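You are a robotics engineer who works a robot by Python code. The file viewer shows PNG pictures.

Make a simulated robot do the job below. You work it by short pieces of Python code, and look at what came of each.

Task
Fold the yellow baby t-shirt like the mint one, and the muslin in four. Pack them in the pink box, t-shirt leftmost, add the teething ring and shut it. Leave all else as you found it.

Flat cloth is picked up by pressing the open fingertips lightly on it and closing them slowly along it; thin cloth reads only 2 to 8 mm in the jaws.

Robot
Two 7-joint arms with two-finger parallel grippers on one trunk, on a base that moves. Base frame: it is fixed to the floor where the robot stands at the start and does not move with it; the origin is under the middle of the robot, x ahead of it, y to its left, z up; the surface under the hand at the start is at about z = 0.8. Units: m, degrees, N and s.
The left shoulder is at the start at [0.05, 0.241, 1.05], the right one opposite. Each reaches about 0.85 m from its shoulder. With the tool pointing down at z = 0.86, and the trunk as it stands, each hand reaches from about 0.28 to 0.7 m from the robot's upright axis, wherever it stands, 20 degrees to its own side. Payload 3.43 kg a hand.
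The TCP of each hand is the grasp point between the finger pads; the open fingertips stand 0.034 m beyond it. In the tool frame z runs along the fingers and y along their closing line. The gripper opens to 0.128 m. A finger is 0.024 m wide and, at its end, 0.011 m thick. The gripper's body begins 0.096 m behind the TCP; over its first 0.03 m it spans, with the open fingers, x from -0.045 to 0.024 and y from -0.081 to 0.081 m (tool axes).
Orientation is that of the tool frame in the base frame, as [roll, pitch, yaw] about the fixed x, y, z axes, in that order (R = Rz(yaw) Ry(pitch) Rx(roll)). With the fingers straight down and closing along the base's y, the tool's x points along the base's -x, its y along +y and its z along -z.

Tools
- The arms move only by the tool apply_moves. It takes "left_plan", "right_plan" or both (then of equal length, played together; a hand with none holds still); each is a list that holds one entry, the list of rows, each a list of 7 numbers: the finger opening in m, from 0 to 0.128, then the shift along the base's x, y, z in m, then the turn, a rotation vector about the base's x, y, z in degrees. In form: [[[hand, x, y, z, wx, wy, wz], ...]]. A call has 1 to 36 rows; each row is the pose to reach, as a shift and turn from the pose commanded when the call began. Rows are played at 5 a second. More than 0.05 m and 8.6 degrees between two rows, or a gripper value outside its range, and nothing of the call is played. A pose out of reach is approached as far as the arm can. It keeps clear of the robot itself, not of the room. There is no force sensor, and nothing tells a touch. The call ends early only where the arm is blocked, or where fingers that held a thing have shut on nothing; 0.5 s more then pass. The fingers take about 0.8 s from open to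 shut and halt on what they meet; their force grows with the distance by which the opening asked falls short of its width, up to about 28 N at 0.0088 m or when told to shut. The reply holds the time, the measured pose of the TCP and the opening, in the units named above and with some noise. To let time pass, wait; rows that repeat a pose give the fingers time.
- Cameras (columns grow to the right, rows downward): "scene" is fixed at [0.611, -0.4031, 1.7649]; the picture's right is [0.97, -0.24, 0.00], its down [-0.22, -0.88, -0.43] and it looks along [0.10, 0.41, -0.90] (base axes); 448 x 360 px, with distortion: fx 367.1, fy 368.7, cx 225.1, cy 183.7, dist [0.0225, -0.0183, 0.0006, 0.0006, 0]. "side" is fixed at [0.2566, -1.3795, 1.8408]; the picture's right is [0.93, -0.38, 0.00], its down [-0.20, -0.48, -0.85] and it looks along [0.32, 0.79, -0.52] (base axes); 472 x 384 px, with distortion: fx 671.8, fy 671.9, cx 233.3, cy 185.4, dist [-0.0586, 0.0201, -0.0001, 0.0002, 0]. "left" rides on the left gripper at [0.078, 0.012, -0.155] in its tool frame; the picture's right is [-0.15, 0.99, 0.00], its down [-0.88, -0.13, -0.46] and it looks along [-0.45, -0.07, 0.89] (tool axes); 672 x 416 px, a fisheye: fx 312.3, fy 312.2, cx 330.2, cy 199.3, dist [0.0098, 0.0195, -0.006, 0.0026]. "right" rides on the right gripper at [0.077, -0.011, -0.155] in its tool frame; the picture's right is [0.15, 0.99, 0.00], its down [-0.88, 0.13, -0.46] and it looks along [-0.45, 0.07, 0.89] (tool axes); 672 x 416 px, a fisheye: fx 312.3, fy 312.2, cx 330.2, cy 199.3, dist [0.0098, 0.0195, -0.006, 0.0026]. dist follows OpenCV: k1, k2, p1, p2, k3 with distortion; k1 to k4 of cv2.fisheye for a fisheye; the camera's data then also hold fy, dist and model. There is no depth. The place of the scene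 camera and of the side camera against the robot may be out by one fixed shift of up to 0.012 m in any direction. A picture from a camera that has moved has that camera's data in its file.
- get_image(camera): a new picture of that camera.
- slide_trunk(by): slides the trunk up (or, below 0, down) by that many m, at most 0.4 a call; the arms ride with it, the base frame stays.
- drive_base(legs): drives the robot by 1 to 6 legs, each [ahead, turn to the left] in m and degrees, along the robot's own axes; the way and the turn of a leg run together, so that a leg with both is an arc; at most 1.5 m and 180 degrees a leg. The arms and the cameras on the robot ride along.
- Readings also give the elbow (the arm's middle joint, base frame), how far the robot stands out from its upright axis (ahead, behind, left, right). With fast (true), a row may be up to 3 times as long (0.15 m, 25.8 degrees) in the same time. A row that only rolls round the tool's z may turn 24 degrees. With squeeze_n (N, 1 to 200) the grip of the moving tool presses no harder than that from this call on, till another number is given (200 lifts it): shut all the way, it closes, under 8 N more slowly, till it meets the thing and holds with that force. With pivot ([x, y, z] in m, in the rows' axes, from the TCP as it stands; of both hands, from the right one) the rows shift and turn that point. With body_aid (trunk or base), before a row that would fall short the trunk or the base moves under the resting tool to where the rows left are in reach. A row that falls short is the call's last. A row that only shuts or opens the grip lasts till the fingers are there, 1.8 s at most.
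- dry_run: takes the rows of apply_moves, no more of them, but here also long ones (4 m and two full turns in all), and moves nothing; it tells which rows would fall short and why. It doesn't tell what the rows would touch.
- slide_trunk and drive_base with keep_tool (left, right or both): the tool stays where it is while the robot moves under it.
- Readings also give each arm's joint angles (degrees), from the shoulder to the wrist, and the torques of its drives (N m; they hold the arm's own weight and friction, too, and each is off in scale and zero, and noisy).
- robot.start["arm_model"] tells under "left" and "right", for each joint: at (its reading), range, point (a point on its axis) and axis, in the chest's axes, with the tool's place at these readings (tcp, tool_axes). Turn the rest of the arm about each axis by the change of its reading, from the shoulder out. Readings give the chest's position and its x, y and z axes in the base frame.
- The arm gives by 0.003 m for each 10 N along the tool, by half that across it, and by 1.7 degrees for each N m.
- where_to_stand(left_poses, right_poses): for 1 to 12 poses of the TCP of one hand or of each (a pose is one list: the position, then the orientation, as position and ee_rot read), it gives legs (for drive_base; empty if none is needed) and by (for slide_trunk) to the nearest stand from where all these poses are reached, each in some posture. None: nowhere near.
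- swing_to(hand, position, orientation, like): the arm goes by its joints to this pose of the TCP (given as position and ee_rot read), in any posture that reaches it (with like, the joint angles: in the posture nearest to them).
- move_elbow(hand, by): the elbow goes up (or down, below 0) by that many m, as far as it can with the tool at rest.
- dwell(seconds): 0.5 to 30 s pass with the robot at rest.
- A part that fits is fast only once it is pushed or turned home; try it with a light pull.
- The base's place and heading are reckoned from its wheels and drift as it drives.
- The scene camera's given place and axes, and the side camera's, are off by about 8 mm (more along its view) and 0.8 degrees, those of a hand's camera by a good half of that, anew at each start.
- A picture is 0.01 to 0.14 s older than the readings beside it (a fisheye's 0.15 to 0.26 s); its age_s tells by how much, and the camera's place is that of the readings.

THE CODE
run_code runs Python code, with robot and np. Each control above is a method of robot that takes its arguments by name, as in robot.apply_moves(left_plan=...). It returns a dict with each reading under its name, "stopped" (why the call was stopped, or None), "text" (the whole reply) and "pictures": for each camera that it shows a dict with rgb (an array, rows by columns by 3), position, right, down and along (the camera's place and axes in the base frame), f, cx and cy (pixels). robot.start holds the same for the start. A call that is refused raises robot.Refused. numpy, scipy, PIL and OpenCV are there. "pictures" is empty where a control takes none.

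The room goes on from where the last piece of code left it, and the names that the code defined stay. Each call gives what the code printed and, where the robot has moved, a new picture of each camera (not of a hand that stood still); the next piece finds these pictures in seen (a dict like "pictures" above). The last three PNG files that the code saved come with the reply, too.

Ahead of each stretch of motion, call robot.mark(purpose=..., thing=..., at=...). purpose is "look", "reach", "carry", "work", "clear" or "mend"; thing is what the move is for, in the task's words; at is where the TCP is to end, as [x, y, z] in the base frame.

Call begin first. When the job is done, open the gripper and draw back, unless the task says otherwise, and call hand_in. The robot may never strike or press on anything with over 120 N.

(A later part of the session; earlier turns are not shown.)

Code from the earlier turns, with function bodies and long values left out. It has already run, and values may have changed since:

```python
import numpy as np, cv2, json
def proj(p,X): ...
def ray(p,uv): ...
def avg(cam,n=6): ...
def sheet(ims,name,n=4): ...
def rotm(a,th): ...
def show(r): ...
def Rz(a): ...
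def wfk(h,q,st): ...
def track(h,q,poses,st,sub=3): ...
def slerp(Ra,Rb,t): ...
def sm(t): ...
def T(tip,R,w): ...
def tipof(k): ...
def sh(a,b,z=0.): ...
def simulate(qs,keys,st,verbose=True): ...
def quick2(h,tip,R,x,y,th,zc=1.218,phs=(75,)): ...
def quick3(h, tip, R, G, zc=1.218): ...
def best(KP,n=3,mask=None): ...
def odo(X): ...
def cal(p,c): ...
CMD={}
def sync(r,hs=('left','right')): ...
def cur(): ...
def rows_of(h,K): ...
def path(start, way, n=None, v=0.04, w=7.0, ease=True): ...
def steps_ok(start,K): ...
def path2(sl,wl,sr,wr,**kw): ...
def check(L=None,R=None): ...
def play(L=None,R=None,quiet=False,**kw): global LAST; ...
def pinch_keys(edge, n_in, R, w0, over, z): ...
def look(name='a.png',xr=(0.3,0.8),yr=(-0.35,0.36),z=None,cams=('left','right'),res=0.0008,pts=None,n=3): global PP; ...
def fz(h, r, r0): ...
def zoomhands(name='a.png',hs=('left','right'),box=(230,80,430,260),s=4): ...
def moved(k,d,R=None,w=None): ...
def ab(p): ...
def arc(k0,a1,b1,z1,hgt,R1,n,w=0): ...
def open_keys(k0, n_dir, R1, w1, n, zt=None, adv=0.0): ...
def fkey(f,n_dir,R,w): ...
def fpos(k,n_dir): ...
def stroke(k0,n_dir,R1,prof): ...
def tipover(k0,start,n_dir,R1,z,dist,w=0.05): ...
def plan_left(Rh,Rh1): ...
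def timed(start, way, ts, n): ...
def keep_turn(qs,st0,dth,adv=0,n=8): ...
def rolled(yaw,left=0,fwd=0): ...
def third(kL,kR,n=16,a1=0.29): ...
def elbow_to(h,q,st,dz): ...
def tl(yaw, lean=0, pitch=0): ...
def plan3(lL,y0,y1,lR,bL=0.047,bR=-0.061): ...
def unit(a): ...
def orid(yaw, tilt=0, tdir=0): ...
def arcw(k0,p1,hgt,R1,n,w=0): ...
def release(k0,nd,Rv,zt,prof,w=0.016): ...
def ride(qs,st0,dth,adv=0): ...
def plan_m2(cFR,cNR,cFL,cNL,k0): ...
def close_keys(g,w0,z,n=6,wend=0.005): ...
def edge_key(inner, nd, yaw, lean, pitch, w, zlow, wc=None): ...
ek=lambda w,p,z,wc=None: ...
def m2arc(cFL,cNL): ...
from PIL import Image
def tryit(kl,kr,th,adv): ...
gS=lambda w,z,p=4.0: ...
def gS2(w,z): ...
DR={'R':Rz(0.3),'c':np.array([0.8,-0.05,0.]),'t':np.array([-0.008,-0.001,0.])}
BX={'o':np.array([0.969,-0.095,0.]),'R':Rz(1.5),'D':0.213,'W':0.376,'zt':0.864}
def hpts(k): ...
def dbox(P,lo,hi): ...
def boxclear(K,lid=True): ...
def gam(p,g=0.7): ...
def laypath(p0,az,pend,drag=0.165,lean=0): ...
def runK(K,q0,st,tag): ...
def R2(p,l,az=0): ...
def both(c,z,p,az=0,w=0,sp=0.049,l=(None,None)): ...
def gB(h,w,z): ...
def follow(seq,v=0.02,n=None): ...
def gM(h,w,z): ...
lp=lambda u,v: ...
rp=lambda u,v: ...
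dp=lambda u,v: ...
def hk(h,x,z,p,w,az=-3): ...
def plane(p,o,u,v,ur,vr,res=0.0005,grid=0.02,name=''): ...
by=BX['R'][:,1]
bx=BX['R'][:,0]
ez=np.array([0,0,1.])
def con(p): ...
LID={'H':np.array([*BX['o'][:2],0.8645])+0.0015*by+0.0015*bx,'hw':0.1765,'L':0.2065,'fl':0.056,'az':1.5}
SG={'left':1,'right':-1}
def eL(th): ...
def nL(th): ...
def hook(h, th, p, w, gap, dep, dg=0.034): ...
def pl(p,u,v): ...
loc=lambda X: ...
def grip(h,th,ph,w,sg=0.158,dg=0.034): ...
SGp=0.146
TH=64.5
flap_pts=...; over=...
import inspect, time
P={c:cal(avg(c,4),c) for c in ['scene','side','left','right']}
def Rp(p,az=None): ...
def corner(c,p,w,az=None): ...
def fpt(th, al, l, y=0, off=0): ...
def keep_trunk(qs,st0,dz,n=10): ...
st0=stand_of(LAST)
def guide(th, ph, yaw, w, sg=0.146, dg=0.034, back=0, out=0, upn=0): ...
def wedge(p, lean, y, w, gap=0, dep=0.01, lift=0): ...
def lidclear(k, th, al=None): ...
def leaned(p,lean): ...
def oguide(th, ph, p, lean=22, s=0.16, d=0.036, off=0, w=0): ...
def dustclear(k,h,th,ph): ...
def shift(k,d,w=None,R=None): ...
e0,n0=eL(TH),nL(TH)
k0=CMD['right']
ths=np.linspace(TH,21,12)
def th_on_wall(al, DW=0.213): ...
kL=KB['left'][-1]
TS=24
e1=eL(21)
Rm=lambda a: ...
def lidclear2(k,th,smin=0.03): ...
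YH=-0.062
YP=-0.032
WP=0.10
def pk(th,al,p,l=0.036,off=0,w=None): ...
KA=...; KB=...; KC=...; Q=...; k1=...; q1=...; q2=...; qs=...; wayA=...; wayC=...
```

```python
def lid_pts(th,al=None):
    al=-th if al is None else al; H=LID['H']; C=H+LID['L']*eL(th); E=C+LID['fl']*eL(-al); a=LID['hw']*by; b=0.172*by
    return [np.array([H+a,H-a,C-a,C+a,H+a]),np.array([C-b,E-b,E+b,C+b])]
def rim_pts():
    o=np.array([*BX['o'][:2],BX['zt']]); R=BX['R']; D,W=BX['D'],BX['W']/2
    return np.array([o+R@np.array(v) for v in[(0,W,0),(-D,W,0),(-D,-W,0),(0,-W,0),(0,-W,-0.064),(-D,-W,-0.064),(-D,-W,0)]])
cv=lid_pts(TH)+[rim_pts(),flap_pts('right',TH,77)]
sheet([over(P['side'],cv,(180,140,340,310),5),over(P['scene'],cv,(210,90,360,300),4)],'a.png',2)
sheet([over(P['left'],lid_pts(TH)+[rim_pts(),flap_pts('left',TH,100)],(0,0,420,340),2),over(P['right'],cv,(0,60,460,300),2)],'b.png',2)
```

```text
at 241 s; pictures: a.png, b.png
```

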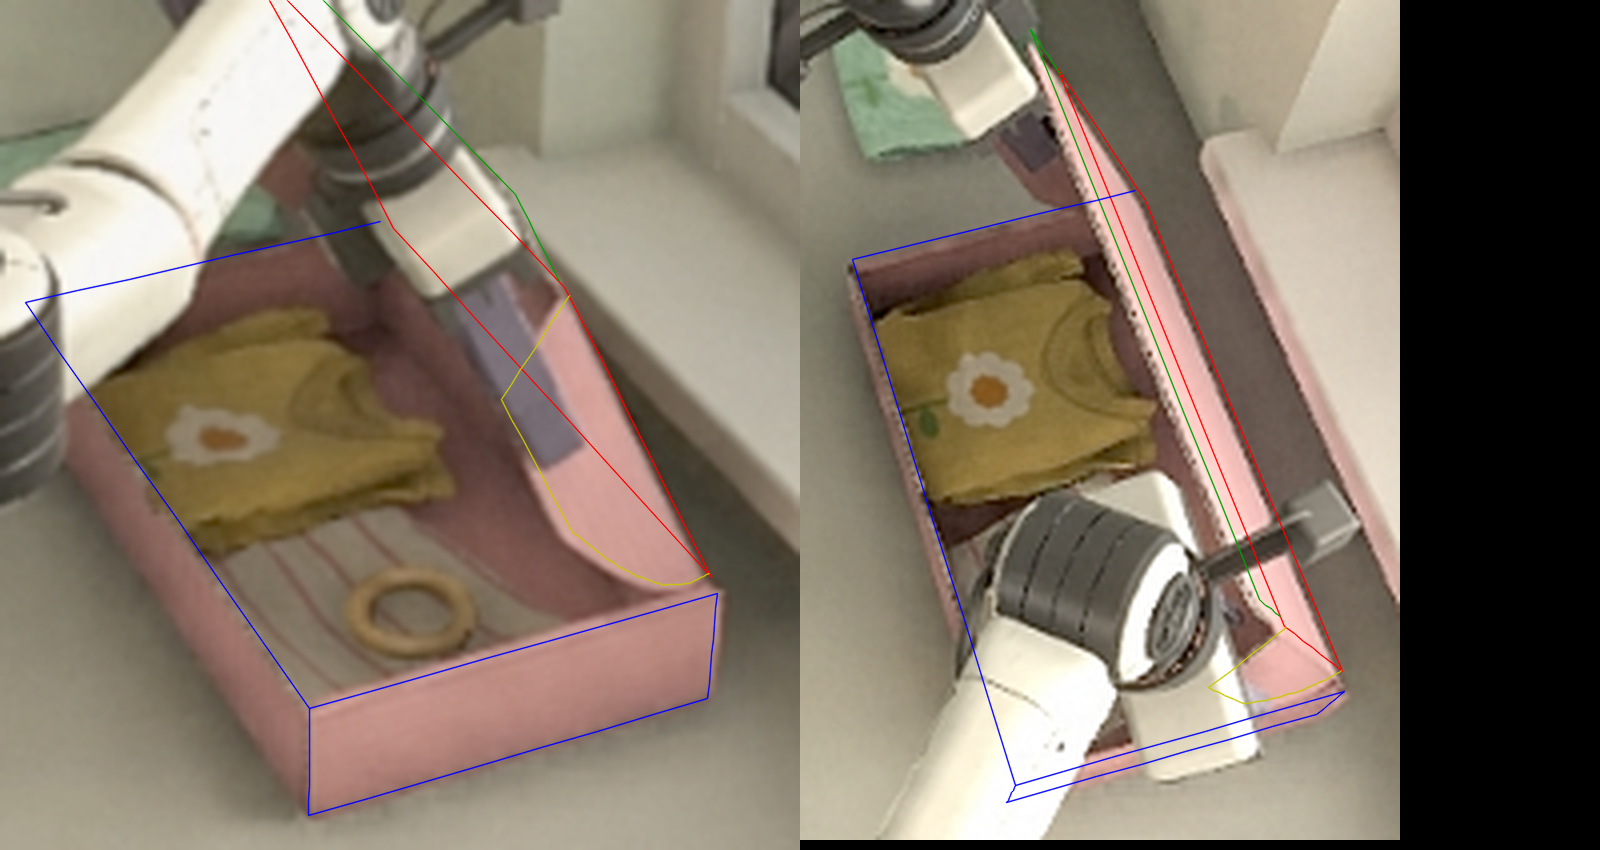

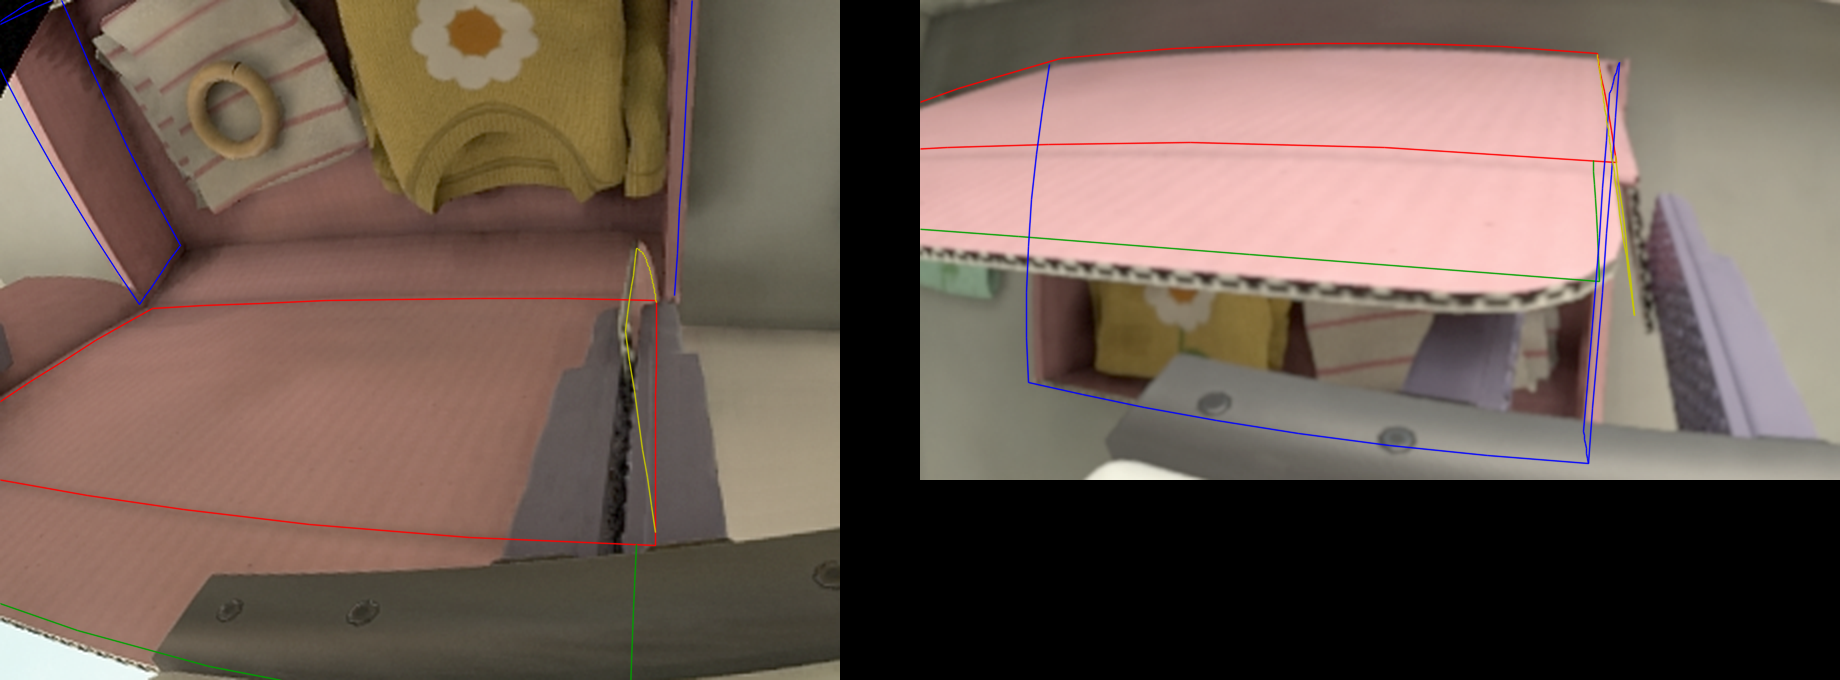

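```python
robot.mark(purpose='work',thing='pink box lid',at=CMD['left'][0].round(3).tolist())
r=robot.move_elbow(hand='left',by=-0.09); LAST=r; show(r)
print('left drift',(np.array(r['left_position'])-CMD['left'][0]).round(4))
k0=CMD['right']
wayA=[shift(k0,0.056*e0-0.002*by,0.036),shift(k0,0.066*e0-0.032*by,0.012,leaned(26,8)),oguide(TH,72,27,17,s=0.18,off=0.015),oguide(TH,85,28,22,s=0.163),oguide(TH,100,29,24)]
KA=path(k0,wayA,v=0.018,w=6); Q,m=check(R=KA)
print([round(float(dustclear(k,'right',TH,77)),3) for k in KA],[round(k[2],3) for k in KA])
d=robot.dry_run(right_plan=[rows_of('right',KA)]); print(d['text'][:300])
```

```text
t 243.1 stopped None base [0.1554, -0.1503, 2.2] chest [0.1565, -0.1511, 1.2247] out [0.7, 0.28, 0.39, 0.4]
  left [0.8271, 0.0711, 1.0131] [-175.5, 24.6, -167.6] w 0.0025 q [64.3, 16.3, -36.9, 67.3, 33.8, -93.4, 34.6] elb [0.473, 0.177, 1.108] tq [16.63, 0.19, 2.95, 3.05, 0.0, 0.67, 0.12]
  right [0.8356, -0.2747, 1.0117] [-178.2, -25.4, -2.9] w 0.0358 q [89.3, 22.5, -88.7, 66.8, -109.6, 73.0, 51.4] elb [0.5119, -0.48, 1.2211] tq [15.36, 0.0, 6.83, -0.07, -0.42, -0.51, 0.06]
left drift [-0.0004  0.0006  0.0005]
   {'wall_l': (0.127, 0), 'tab_l': (0.253, 0), 'body_l': (0.182, 0), 'lim_l': (0.022, 0), 'wall_r': (0.563, 0), 'tab_r': (0.255, 10), 'body_r': (0.207, 0), 'lim_r': (0.036, 3), 'arms': (0.168, 0)}
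   rows {'right': 11} {'right': [81.0, 38.0, -78.0, 73.0, -93.0, 57.0, 27.0]}
[0.001, 0.003, 0.003, 0.008, 0.015, 0.019, 0.014, 0.017, 0.007, -0.001, -0.001] [0.036, 0.036, 0.036, 0.036, 0.022, 0.011, 0.005, 0.0, 0.0, 0.0, 0.0]
every row is in reach
at 243 s; pictures: scene, side
```

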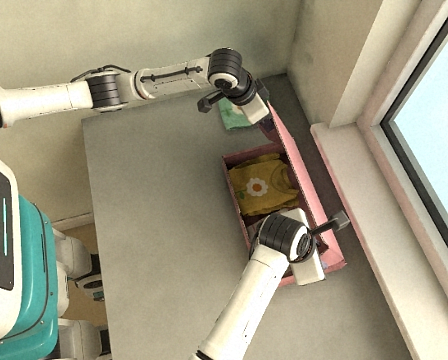

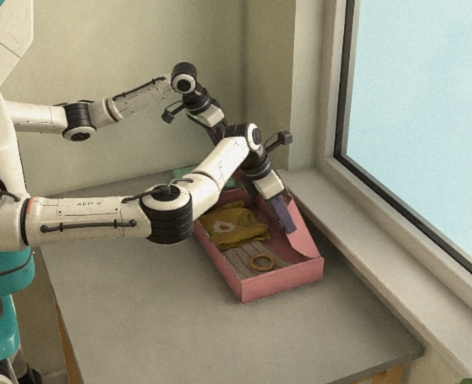

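```python
wayA=[shift(k0,0.056*e0-0.002*by,0.016),shift(k0,0.066*e0-0.034*by,0.0,leaned(26,8)),oguide(TH,72,27,17,s=0.18,off=0.017),oguide(TH,85,28,22,s=0.163),oguide(TH,100,29,24)]
KA=path(k0,wayA,n=13,v=0.018,w=6); Q,m=check(R=KA)
robot.mark(purpose='work',thing='pink box lid (right side flap)',at=KA[-1][0].round(3).tolist())
r=play(R=KA)
P={c:cal(avg(c,3),c) for c in ['scene','side','left','right']}
cv=lid_pts(TH)+[rim_pts(),flap_pts('right',TH,100)]
sheet([over(P['side'],cv,(180,140,340,310),5),over(P['scene'],cv,(210,90,360,300),4)],'a.png',2)
sheet([over(P['left'],lid_pts(TH)+[rim_pts(),flap_pts('left',TH,100)],(0,0,420,340),2),over(P['right'],cv,(0,40,460,340),2)],'b.png',2)
```

```text
{'wall_l': (0.127, 0), 'tab_l': (0.253, 0), 'body_l': (0.182, 0), 'lim_l': (0.022, 0), 'wall_r': (0.563, 0), 'tab_r': (0.255, 12), 'body_r': (0.207, 0), 'lim_r': (0.037, 3), 'arms': (0.168, 0)}
   rows {'right': 13} {'right': [81.0, 38.0, -78.0, 73.0, -93.0, 57.0, 27.0]}
   right err mm [ 0.2 -0.7  1. ] tip [ 0.8454 -0.2851  0.9905] w 0.0 tq [13.43, -1.46, 6.26, 1.24, 0.32, -0.77, 0.1]
at 246 s; pictures: scene, right, side, a.png, b.png
```

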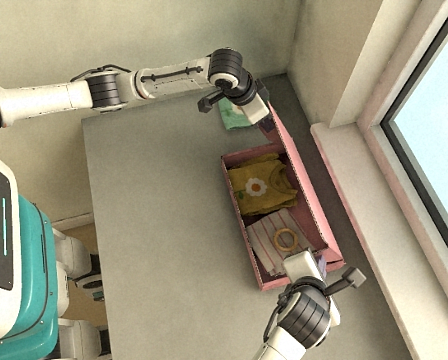

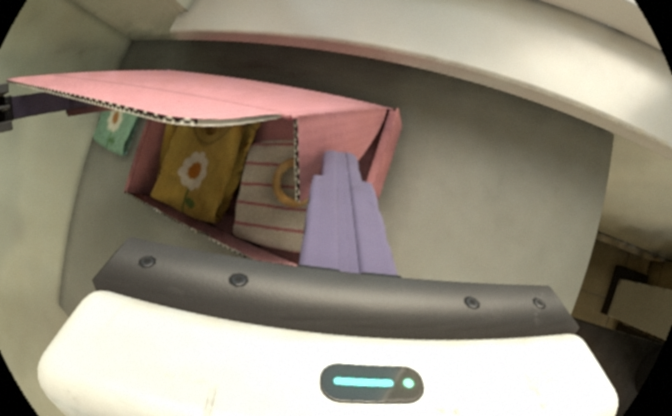

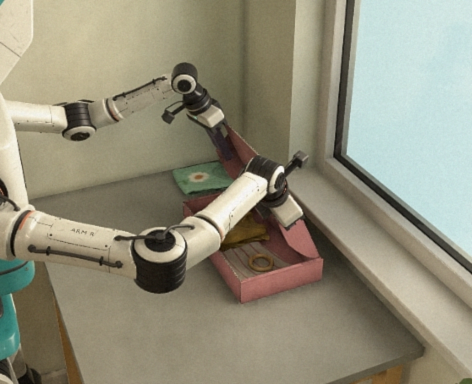

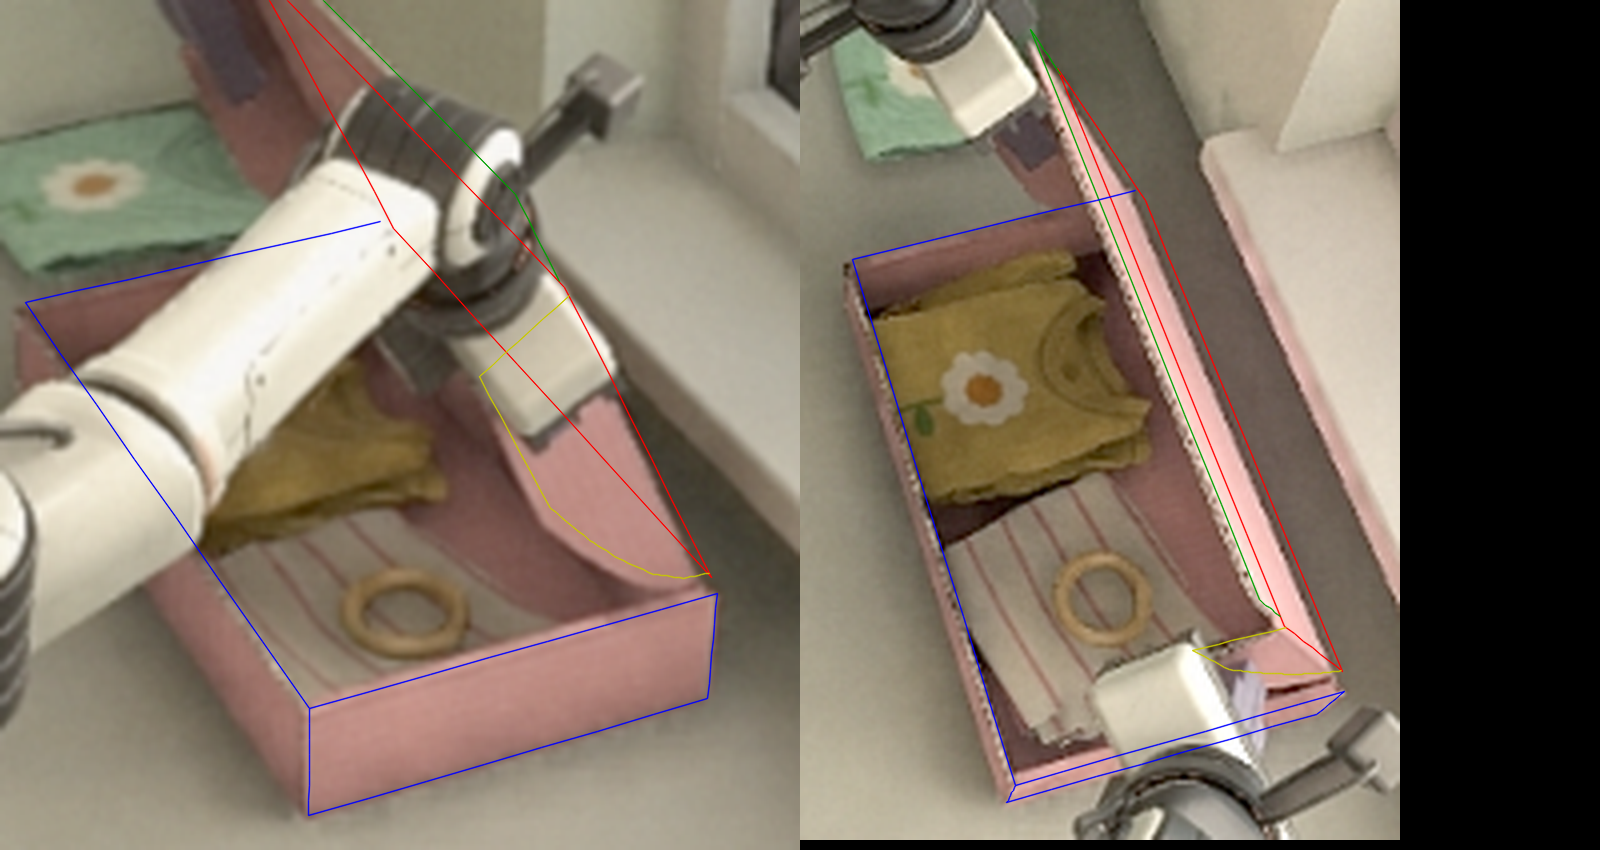

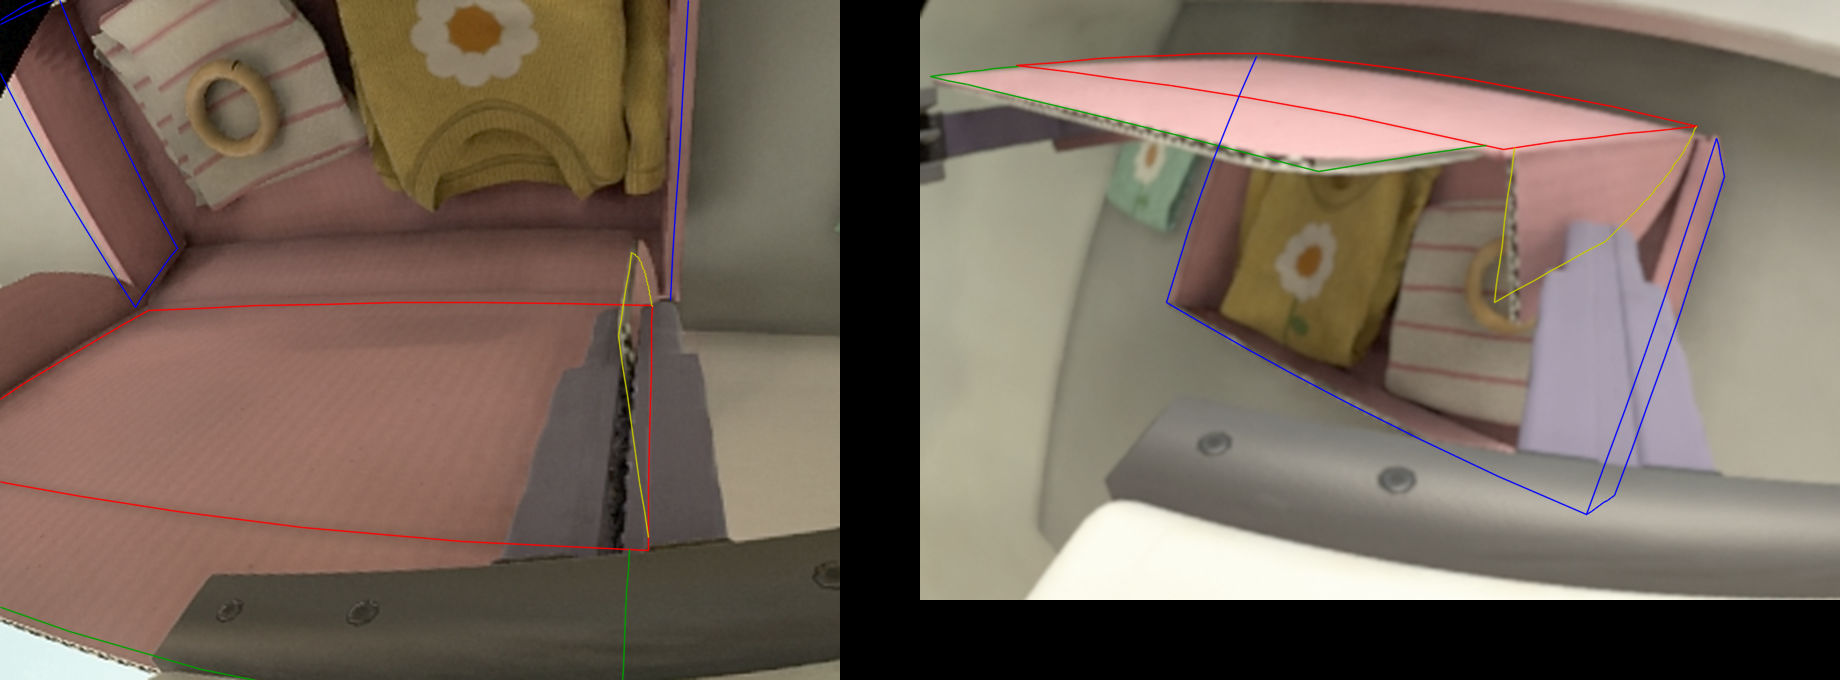

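```python
def crop(p,box,s): return np.array(Image.fromarray(gam(p)['rgb']).crop(box).resize(((box[2]-box[0])*s,(box[3]-box[1])*s),Image.LANCZOS))
sheet([crop(P['right'],(270,85,430,245),5),crop(P['scene'],(290,220,370,300),10)],'a.png',2)
sheet([crop(P['left'],(280,90,380,190),8),crop(P['side'],(270,215,340,285),11)],'b.png',2)
```

```text
at 246 s; pictures: a.png, b.png
```

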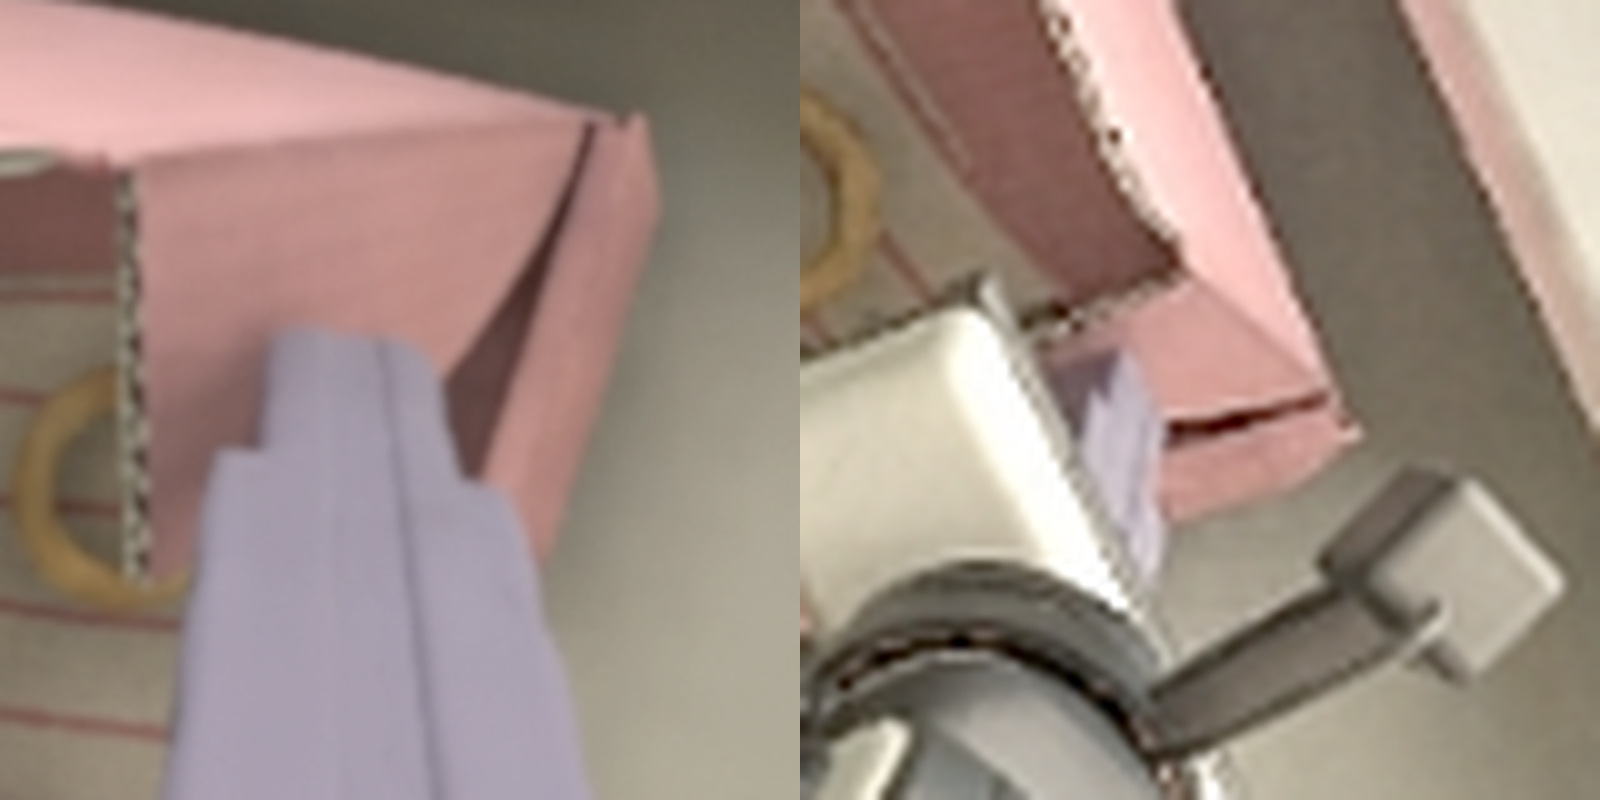

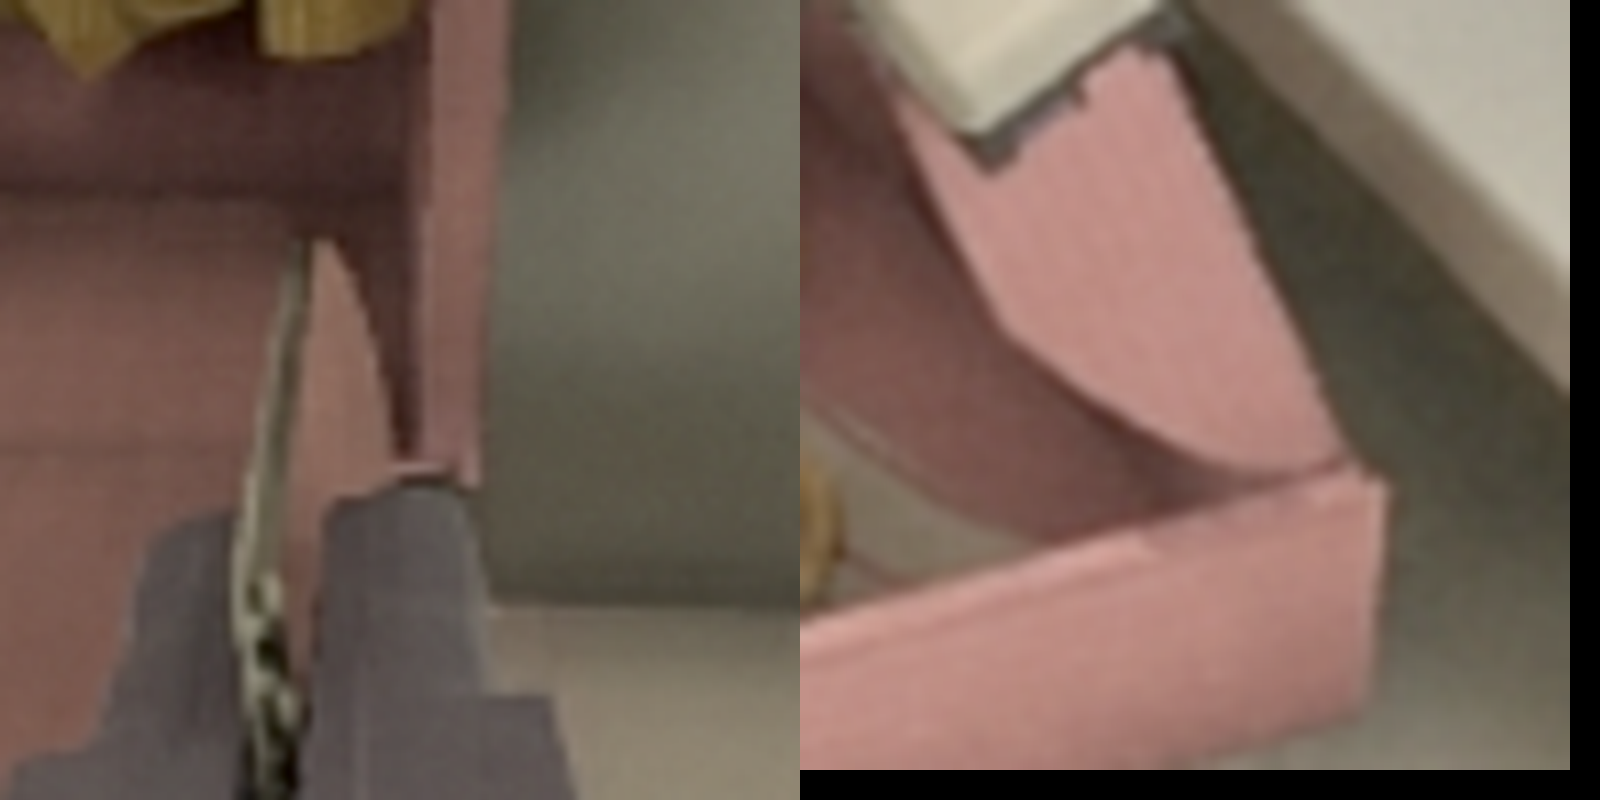

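```python
TH2=22.0
t_=np.arange(1,14)/13; ths=TH+(TH2-TH)*(0.6*t_+0.4*sm(t_))
KL=[grip('left',t,100,0,sg=SGp) for t in ths]
KR=[oguide(t,np.interp(t,[TH2,36,60,TH],[100,103,103,100]),np.interp(t,[21,TH],[42,29]),np.interp(t,[21,TH],[27,24])) for t in ths]
Q,m=check(KL,KR); print([round(float(lidclear(k,t)),3) for k,t in zip(KR,ths)],boxclear(KR,False)['right'],boxclear(KL,False)['left'])
d=robot.dry_run(left_plan=[rows_of('left',KL)],right_plan=[rows_of('right',KR)]); print(d['text'][:300])
if 'every row is in reach' in d['text'] and m['wall_l'][0]>0.03:
    robot.mark(purpose='work',thing='pink box lid',at=KL[-1][0].round(3).tolist())
    r=play(KL,KR); show(r)
    P={c:cal(avg(c,3),c) for c in ['scene','side','left','right']}
    cv=lid_pts(TH2)+[rim_pts(),flap_pts('right',TH2,95)]
    sheet([over(P['side'],cv,(170,150,340,310),5),over(P['scene'],cv,(200,120,360,300),4)],'a.png',2)
    sheet([over(P['left'],lid_pts(TH2)+[rim_pts(),flap_pts('left',TH2,100)],(0,0,420,340),2),over(P['right'],cv,(0,40,460,340),2)],'b.png',2)
```

```text
{'wall_l': (0.055, 9), 'tab_l': (0.057, 12), 'body_l': (0.155, 12), 'lim_l': (0.023, 0), 'wall_r': (0.625, 1), 'tab_r': (0.133, 12), 'body_r': (0.234, 0), 'lim_r': (0.045, 12), 'arms': (0.243, 1)}
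   rows {'left': 13, 'right': 13} {'left': [18.0, 29.0, -38.0, 102.0, -17.0, -48.0, 67.0], 'right': [64.0, 51.0, -83.0, 94.0, -119.0, 31.0, 42.0]}
[0.019, 0.018, 0.017, 0.016, 0.015, 0.014, 0.013, 0.012, 0.011, 0.01, 0.01, 0.01, 0.009] (0.0125, 12) (0.0112, 12)
every row is in reach
   left err mm [0.7 1.6 2.6] tip [0.7882 0.0714 0.8912] w 0.0025 tq [7.29, 0.54, 2.28, 3.31, 0.35, 0.91, 0.11]
   right err mm [-0.8 -0.3  0. ] tip [ 0.7852 -0.2858  0.8873] w 0.0 tq [12.01, 0.67, 7.44, 1.37, -0.08, -1.02, 0.01]
t 249.2 stopped None base [0.1554, -0.1503, 2.2] chest [0.1564, -0.1512, 1.2249] out [0.64, 0.28, 0.46, 0.54]
  left [0.7565, 0.0702, 0.9035] [-156.3, 66.7, -152.3] w 0.0025 q [17.8, 29.2, -38.2, 102.3, -18.7, -48.3, 67.6] elb [0.292, 0.236, 0.966] tq [7.29, 0.54, 2.28, 3.31, 0.35, 0.91, 0.11]
  right [0.7655, -0.3017, 0.91] [-153.1, -41.5, 1.4] w 0.0 q [63.4, 50.8, -82.1, 94.5, -118.6, 31.2, 41.4] elb [0.413, -0.611, 1.133] tq [12.01, 0.67, 7.44, 1.37, -0.08, -1.02, 0.01]
at 249 s; pictures: scene, right, left, side, a.png, b.png
```

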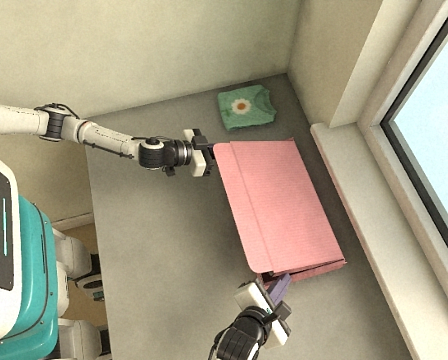

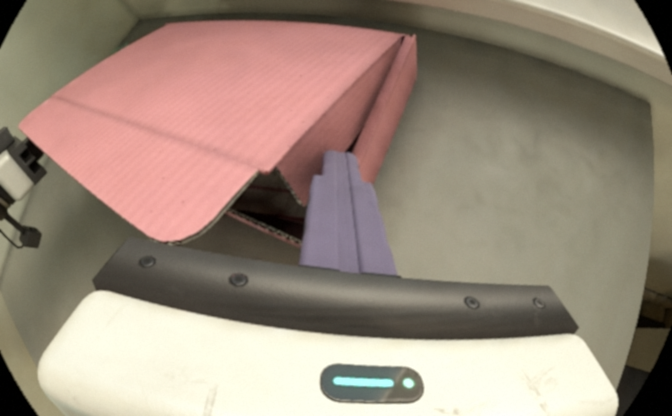

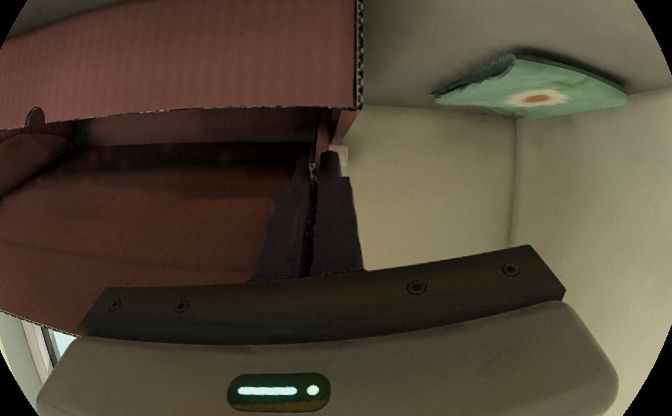

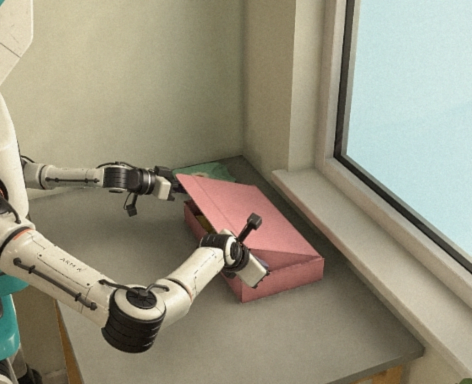

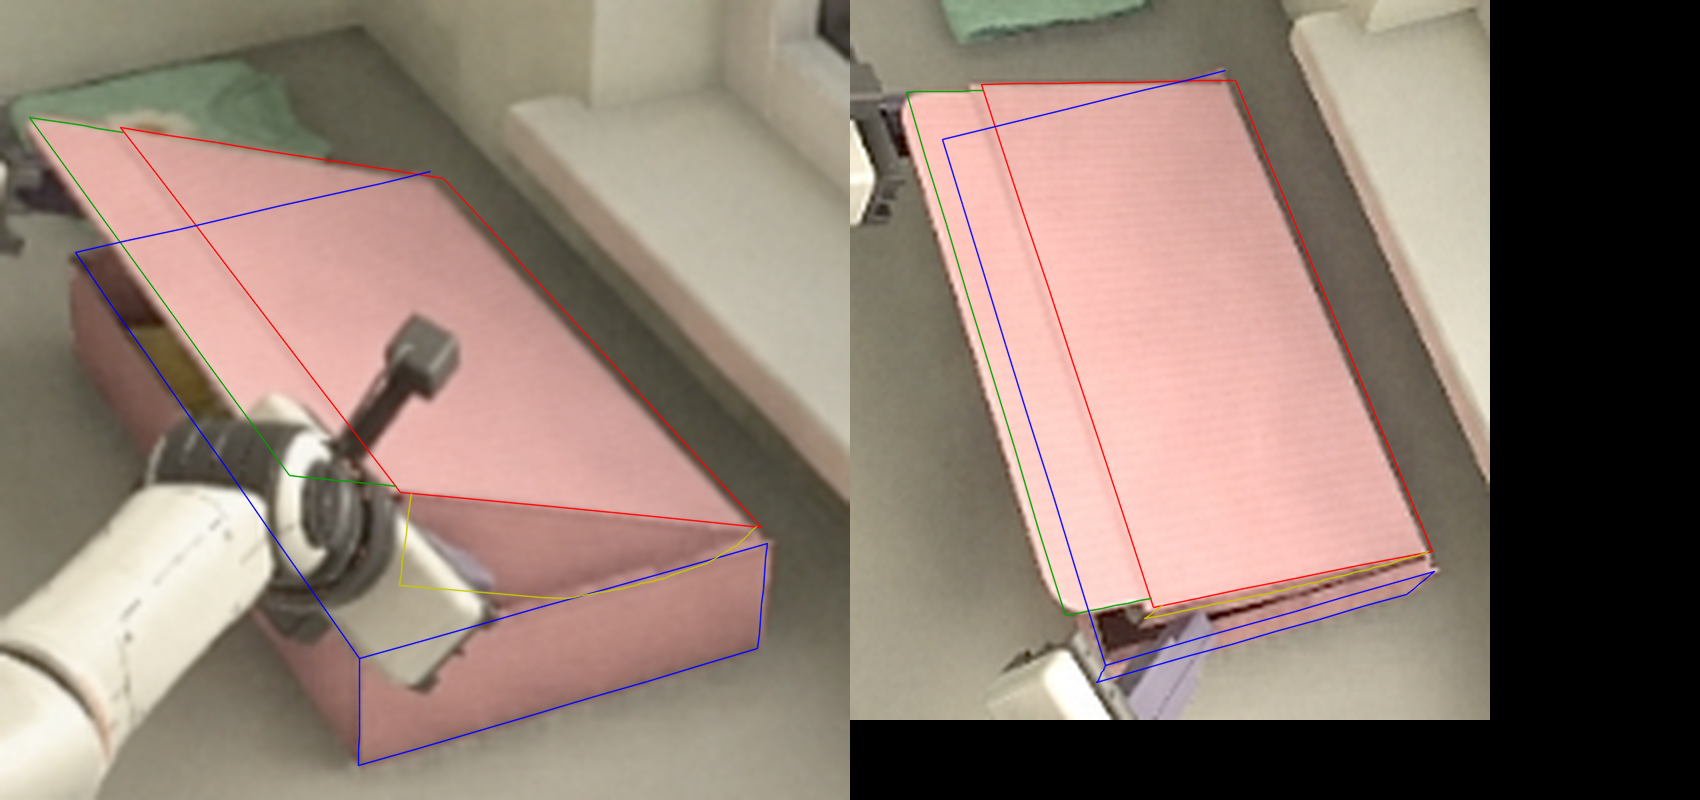

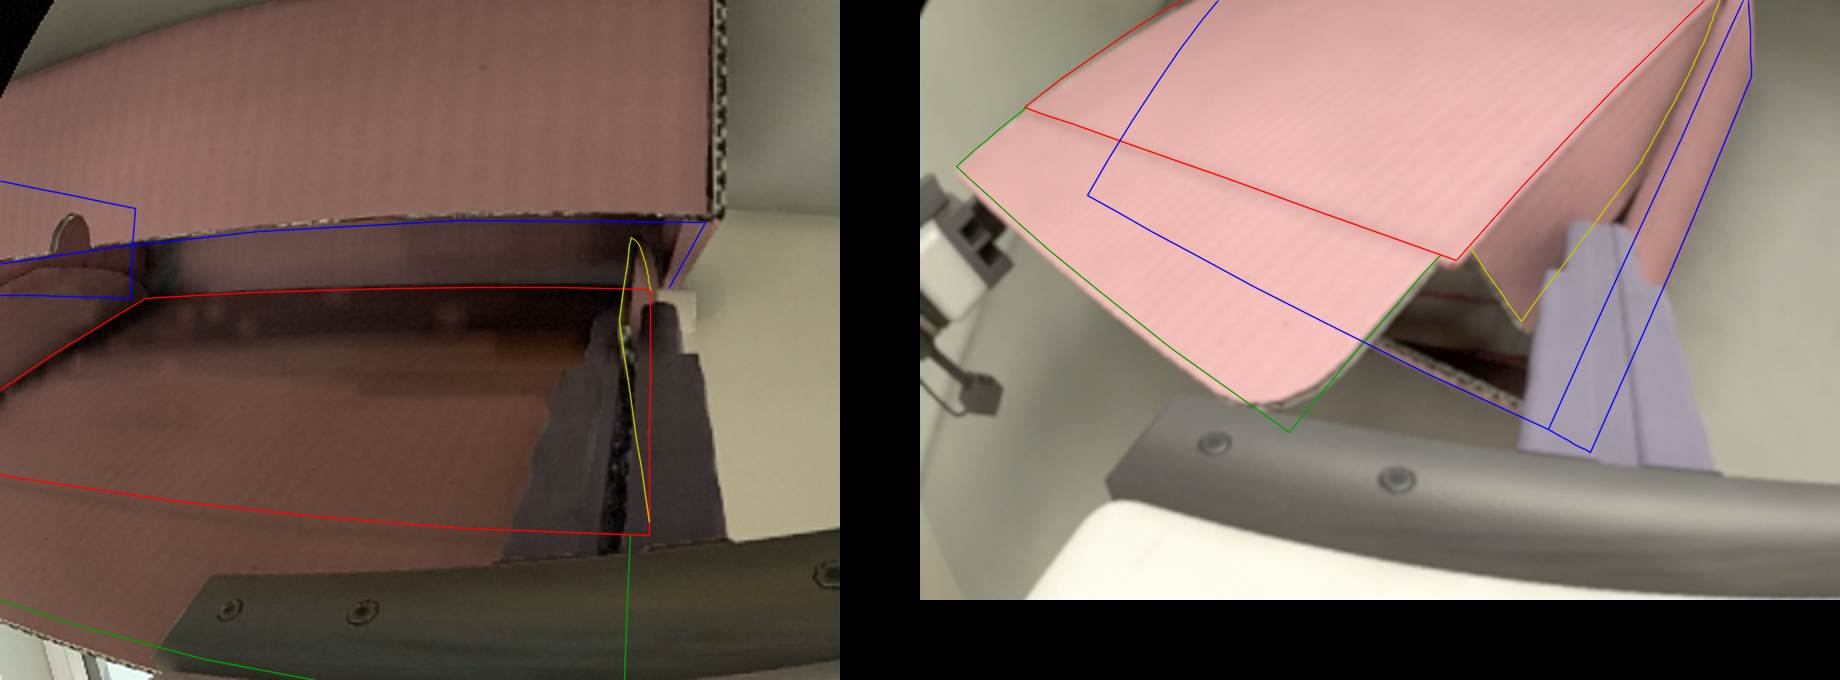

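```python
from scipy.optimize import least_squares
from scipy.ndimage import map_coordinates, gaussian_filter
def edge_pts(p,A,B,n=14,rad=5,sign=0,ch='red'):
    # strongest edge near the projected segment AB
    im=p['rgb'].astype(float); g=gaussian_filter(im[...,0]+ (im[...,0]-im[...,1])*1.5 if ch=='red' else im.mean(2),0.6); out=[]
    for t in np.linspace(0,1,n):
        X=A+(B-A)*t; u,u2=proj(p,np.array([X,X+(B-A)*0.01])); d=(u2-u)/np.linalg.norm(u2-u); nn=np.array([-d[1],d[0]])
        s=np.arange(-rad,rad+0.01,0.1); v=np.mean([map_coordinates(g,[u[1]+s*nn[1]+k*d[1],u[0]+s*nn[0]+k*d[0]],order=1) for k in(-2,-1,0,1,2)],0)
        gr=np.abs(np.gradient(gaussian_filter(v,4))); i=np.argmax(gr[5:-5])+5; out.append(u+s[i]*nn)
    return np.array(out)
H=LID['H']; th=TH2; E_=H+0.2625*eL(th)
obs={}
obs['scene_h']=edge_pts(P['scene'],H+0.16*by,H-0.16*by); obs['side_h']=edge_pts(P['side'],H+0.16*by,H-0.16*by); obs['right_h']=edge_pts(P['right'],H+0.15*by,H-0.16*by,rad=6)
obs['scene_e']=edge_pts(P['scene'],E_+0.08*by,E_-0.14*by); obs['side_e']=edge_pts(P['side'],E_+0.14*by,E_-0.10*by); obs['right_e']=edge_pts(P['right'],E_+0.05*by,E_-0.13*by,rad=9)
for k,uv in obs.items():
    c=k.split('_')[0]; p=P[c]; out=[]
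    for u in uv:
        d=ray(p,*u) if len(inspect.signature(ray).parameters)==3 else ray(p,u); o=np.array(p['position']); d=np.ravel(d)
        t=((H+0.00125*nL(th)-o)@nL(th))/(d@nL(th)); X=o+t*d-H; out.append((X@by,X@eL(th)))
    out=np.array(out); f=np.polyfit(out[:,0],out[:,1],1); print(k,'s at y=0: %.4f slope deg %.2f rms %.4f'%(f[1],np.degrees(f[0]),np.std(out[:,1]-np.polyval(f,out[:,0]))))
```

```text
scene_h s at y=0: 0.0080 slope deg 0.74 rms 0.0002
side_h s at y=0: 0.0119 slope deg 1.06 rms 0.0002
right_h s at y=0: 0.0199 slope deg 1.42 rms 0.0002
scene_e s at y=0: 0.2705 slope deg 0.44 rms 0.0002
side_e s at y=0: 0.2691 slope deg 0.76 rms 0.0003
right_e s at y=0: 0.2659 slope deg 0.47 rms 0.0002
at 249 s; pictures: none, as the robot has not moved
```

```python
def rays(p,uv): return np.array([np.ravel(ray(p,*u) if len(inspect.signature(ray).parameters)==3 else ray(p,u)) for u in uv])
def fitline(items,x0,z0,y0=-0.1,fixz=None):
    def res(v):
        A=np.array([v[0],y0,v[1] if fixz is None else fixz]); u=Rz(v[2])@[0,1.,0]; out=[]
        for p,uv in items:
            D=rays(p,uv); n=np.cross(D,u); n/=np.linalg.norm(n,axis=1)[:,None]; out.append(n@(A-np.array(p['position'])))
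        return out
    s=least_squares(lambda v:np.concatenate(res(v))*1000,[x0,z0,2.0]); return s.x.round(4),[round(float(np.mean(x))*1000,1) for x in res(s.x)]
for e,x0,z0 in[('h',0.935,0.865),('e',0.69,0.96)]:
    for cs in[('scene','side','right'),('scene','right'),('side','right'),('scene','side')]:
        print(e,cs,fitline([(P[c],obs[c+'_'+e]) for c in cs],x0,z0))
for c in('scene','side','right'): print(c,fitline([(P[c],obs[c+'_h'])],0.935,0.865,fixz=0.8655))
sheet([crop(P['right'],(340,10,440,110),8),crop(P['side'],(290,235,340,285),16)],'a.png',2)
print(DR, {c:np.round(P[c]['position'],3) for c in P})
```

```text
h ('scene', 'side', 'right') (array([0.9362, 0.86  , 2.1514]), [0.1, -0.3, 0.2])
h ('scene', 'right') (array([0.9362, 0.8598, 2.1366]), [-0.0, 0.0])
h ('side', 'right') (array([0.9383, 0.8578, 2.213 ]), [-0.0, 0.0])
h ('scene', 'side') (array([0.9355, 0.8616, 2.1293]), [-0.0, 0.0])
e ('scene', 'side', 'right') (array([0.6918, 0.962 , 1.8077]), [1.9, -0.9, -1.1])
e ('scene', 'right') (array([0.6909, 0.9532, 1.9279]), [0.0, -0.0])
e ('side', 'right') (array([0.6928, 0.9623, 2.0183]), [0.0, -0.0])
e ('scene', 'side') (array([0.689 , 0.9693, 1.9651]), [-0.0, 0.0])
scene (array([0.934 , 0.3115, 2.0843]), [-0.0])
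side (array([0.9326, 0.9388, 2.1914]), [-0.0])
right (array([0.93  , 0.865 , 2.2446]), [-0.0])
{'R': array([[ 0.99998629, -0.00523596,  0.        ],
       [ 0.00523596,  0.99998629,  0.        ],
       [ 0.        ,  0.        ,  1.        ]]), 'c': array([ 0.8 , -0.05,  0.  ]), 't': array([-0.009, -0.002,  0.   ])} {'scene': array([ 0.606, -0.422,  1.772]), 'side': array([ 0.261, -1.391,  1.837]), 'left': array([0.585, 0.068, 0.888]), 'right': array([ 0.724, -0.363,  1.065])}
at 249 s; pictures: a.png
```

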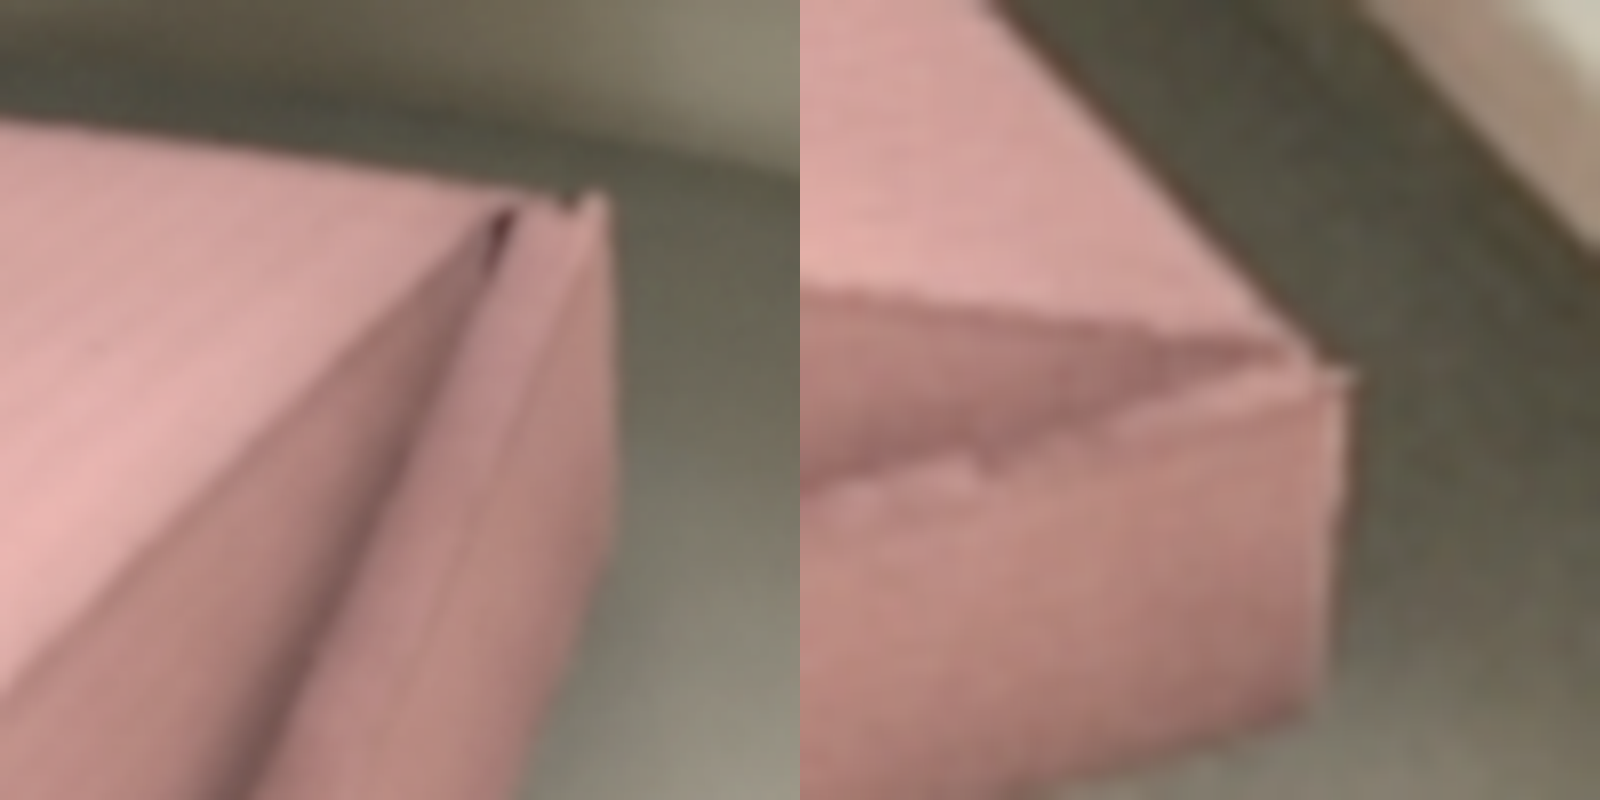

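```python
LID0=dict(LID); 
az=2.05; bx_,by_=Rz(az)@[1.,0,0],Rz(az)@[0,1.,0]; Hn=np.array([0.935,-0.0995,0.861])
o=np.array([Hn[0],Hn[1],0])
ims=[plane(gam(P['left']),o-0.212*bx_,by_,ez,(0.21,-0.05),(0.89,0.79),0.00025,0.01)]
sheet(ims,'a.png',1)
ims=[plane(gam(P[c]),o+[0,0,0.862],by_,bx_,(-0.10,-0.21),(-0.17,-0.24),0.0002,0.01) for c in('right','scene')]+[plane(gam(P['side']),o+[0,0,0.862],by_,bx_,(0.21,0.10),(-0.17,-0.24),0.0002,0.01)]
e_=-np.cos(np.radians(22.5))*bx_+np.sin(np.radians(22.5))*ez
ims+=[plane(gam(P[c]),Hn+[0,0,0.001],by_,e_,(-0.10,-0.21),(0.19,0.28),0.0002,0.01) for c in('right','scene')]+[plane(gam(P['scene']),Hn+[0,0,0.001],by_,e_,(0.21,0.10),(0.19,0.28),0.0002,0.01)]
sheet(ims,'b.png',3)
```

```text
at 249 s; pictures: a.png, b.png
```

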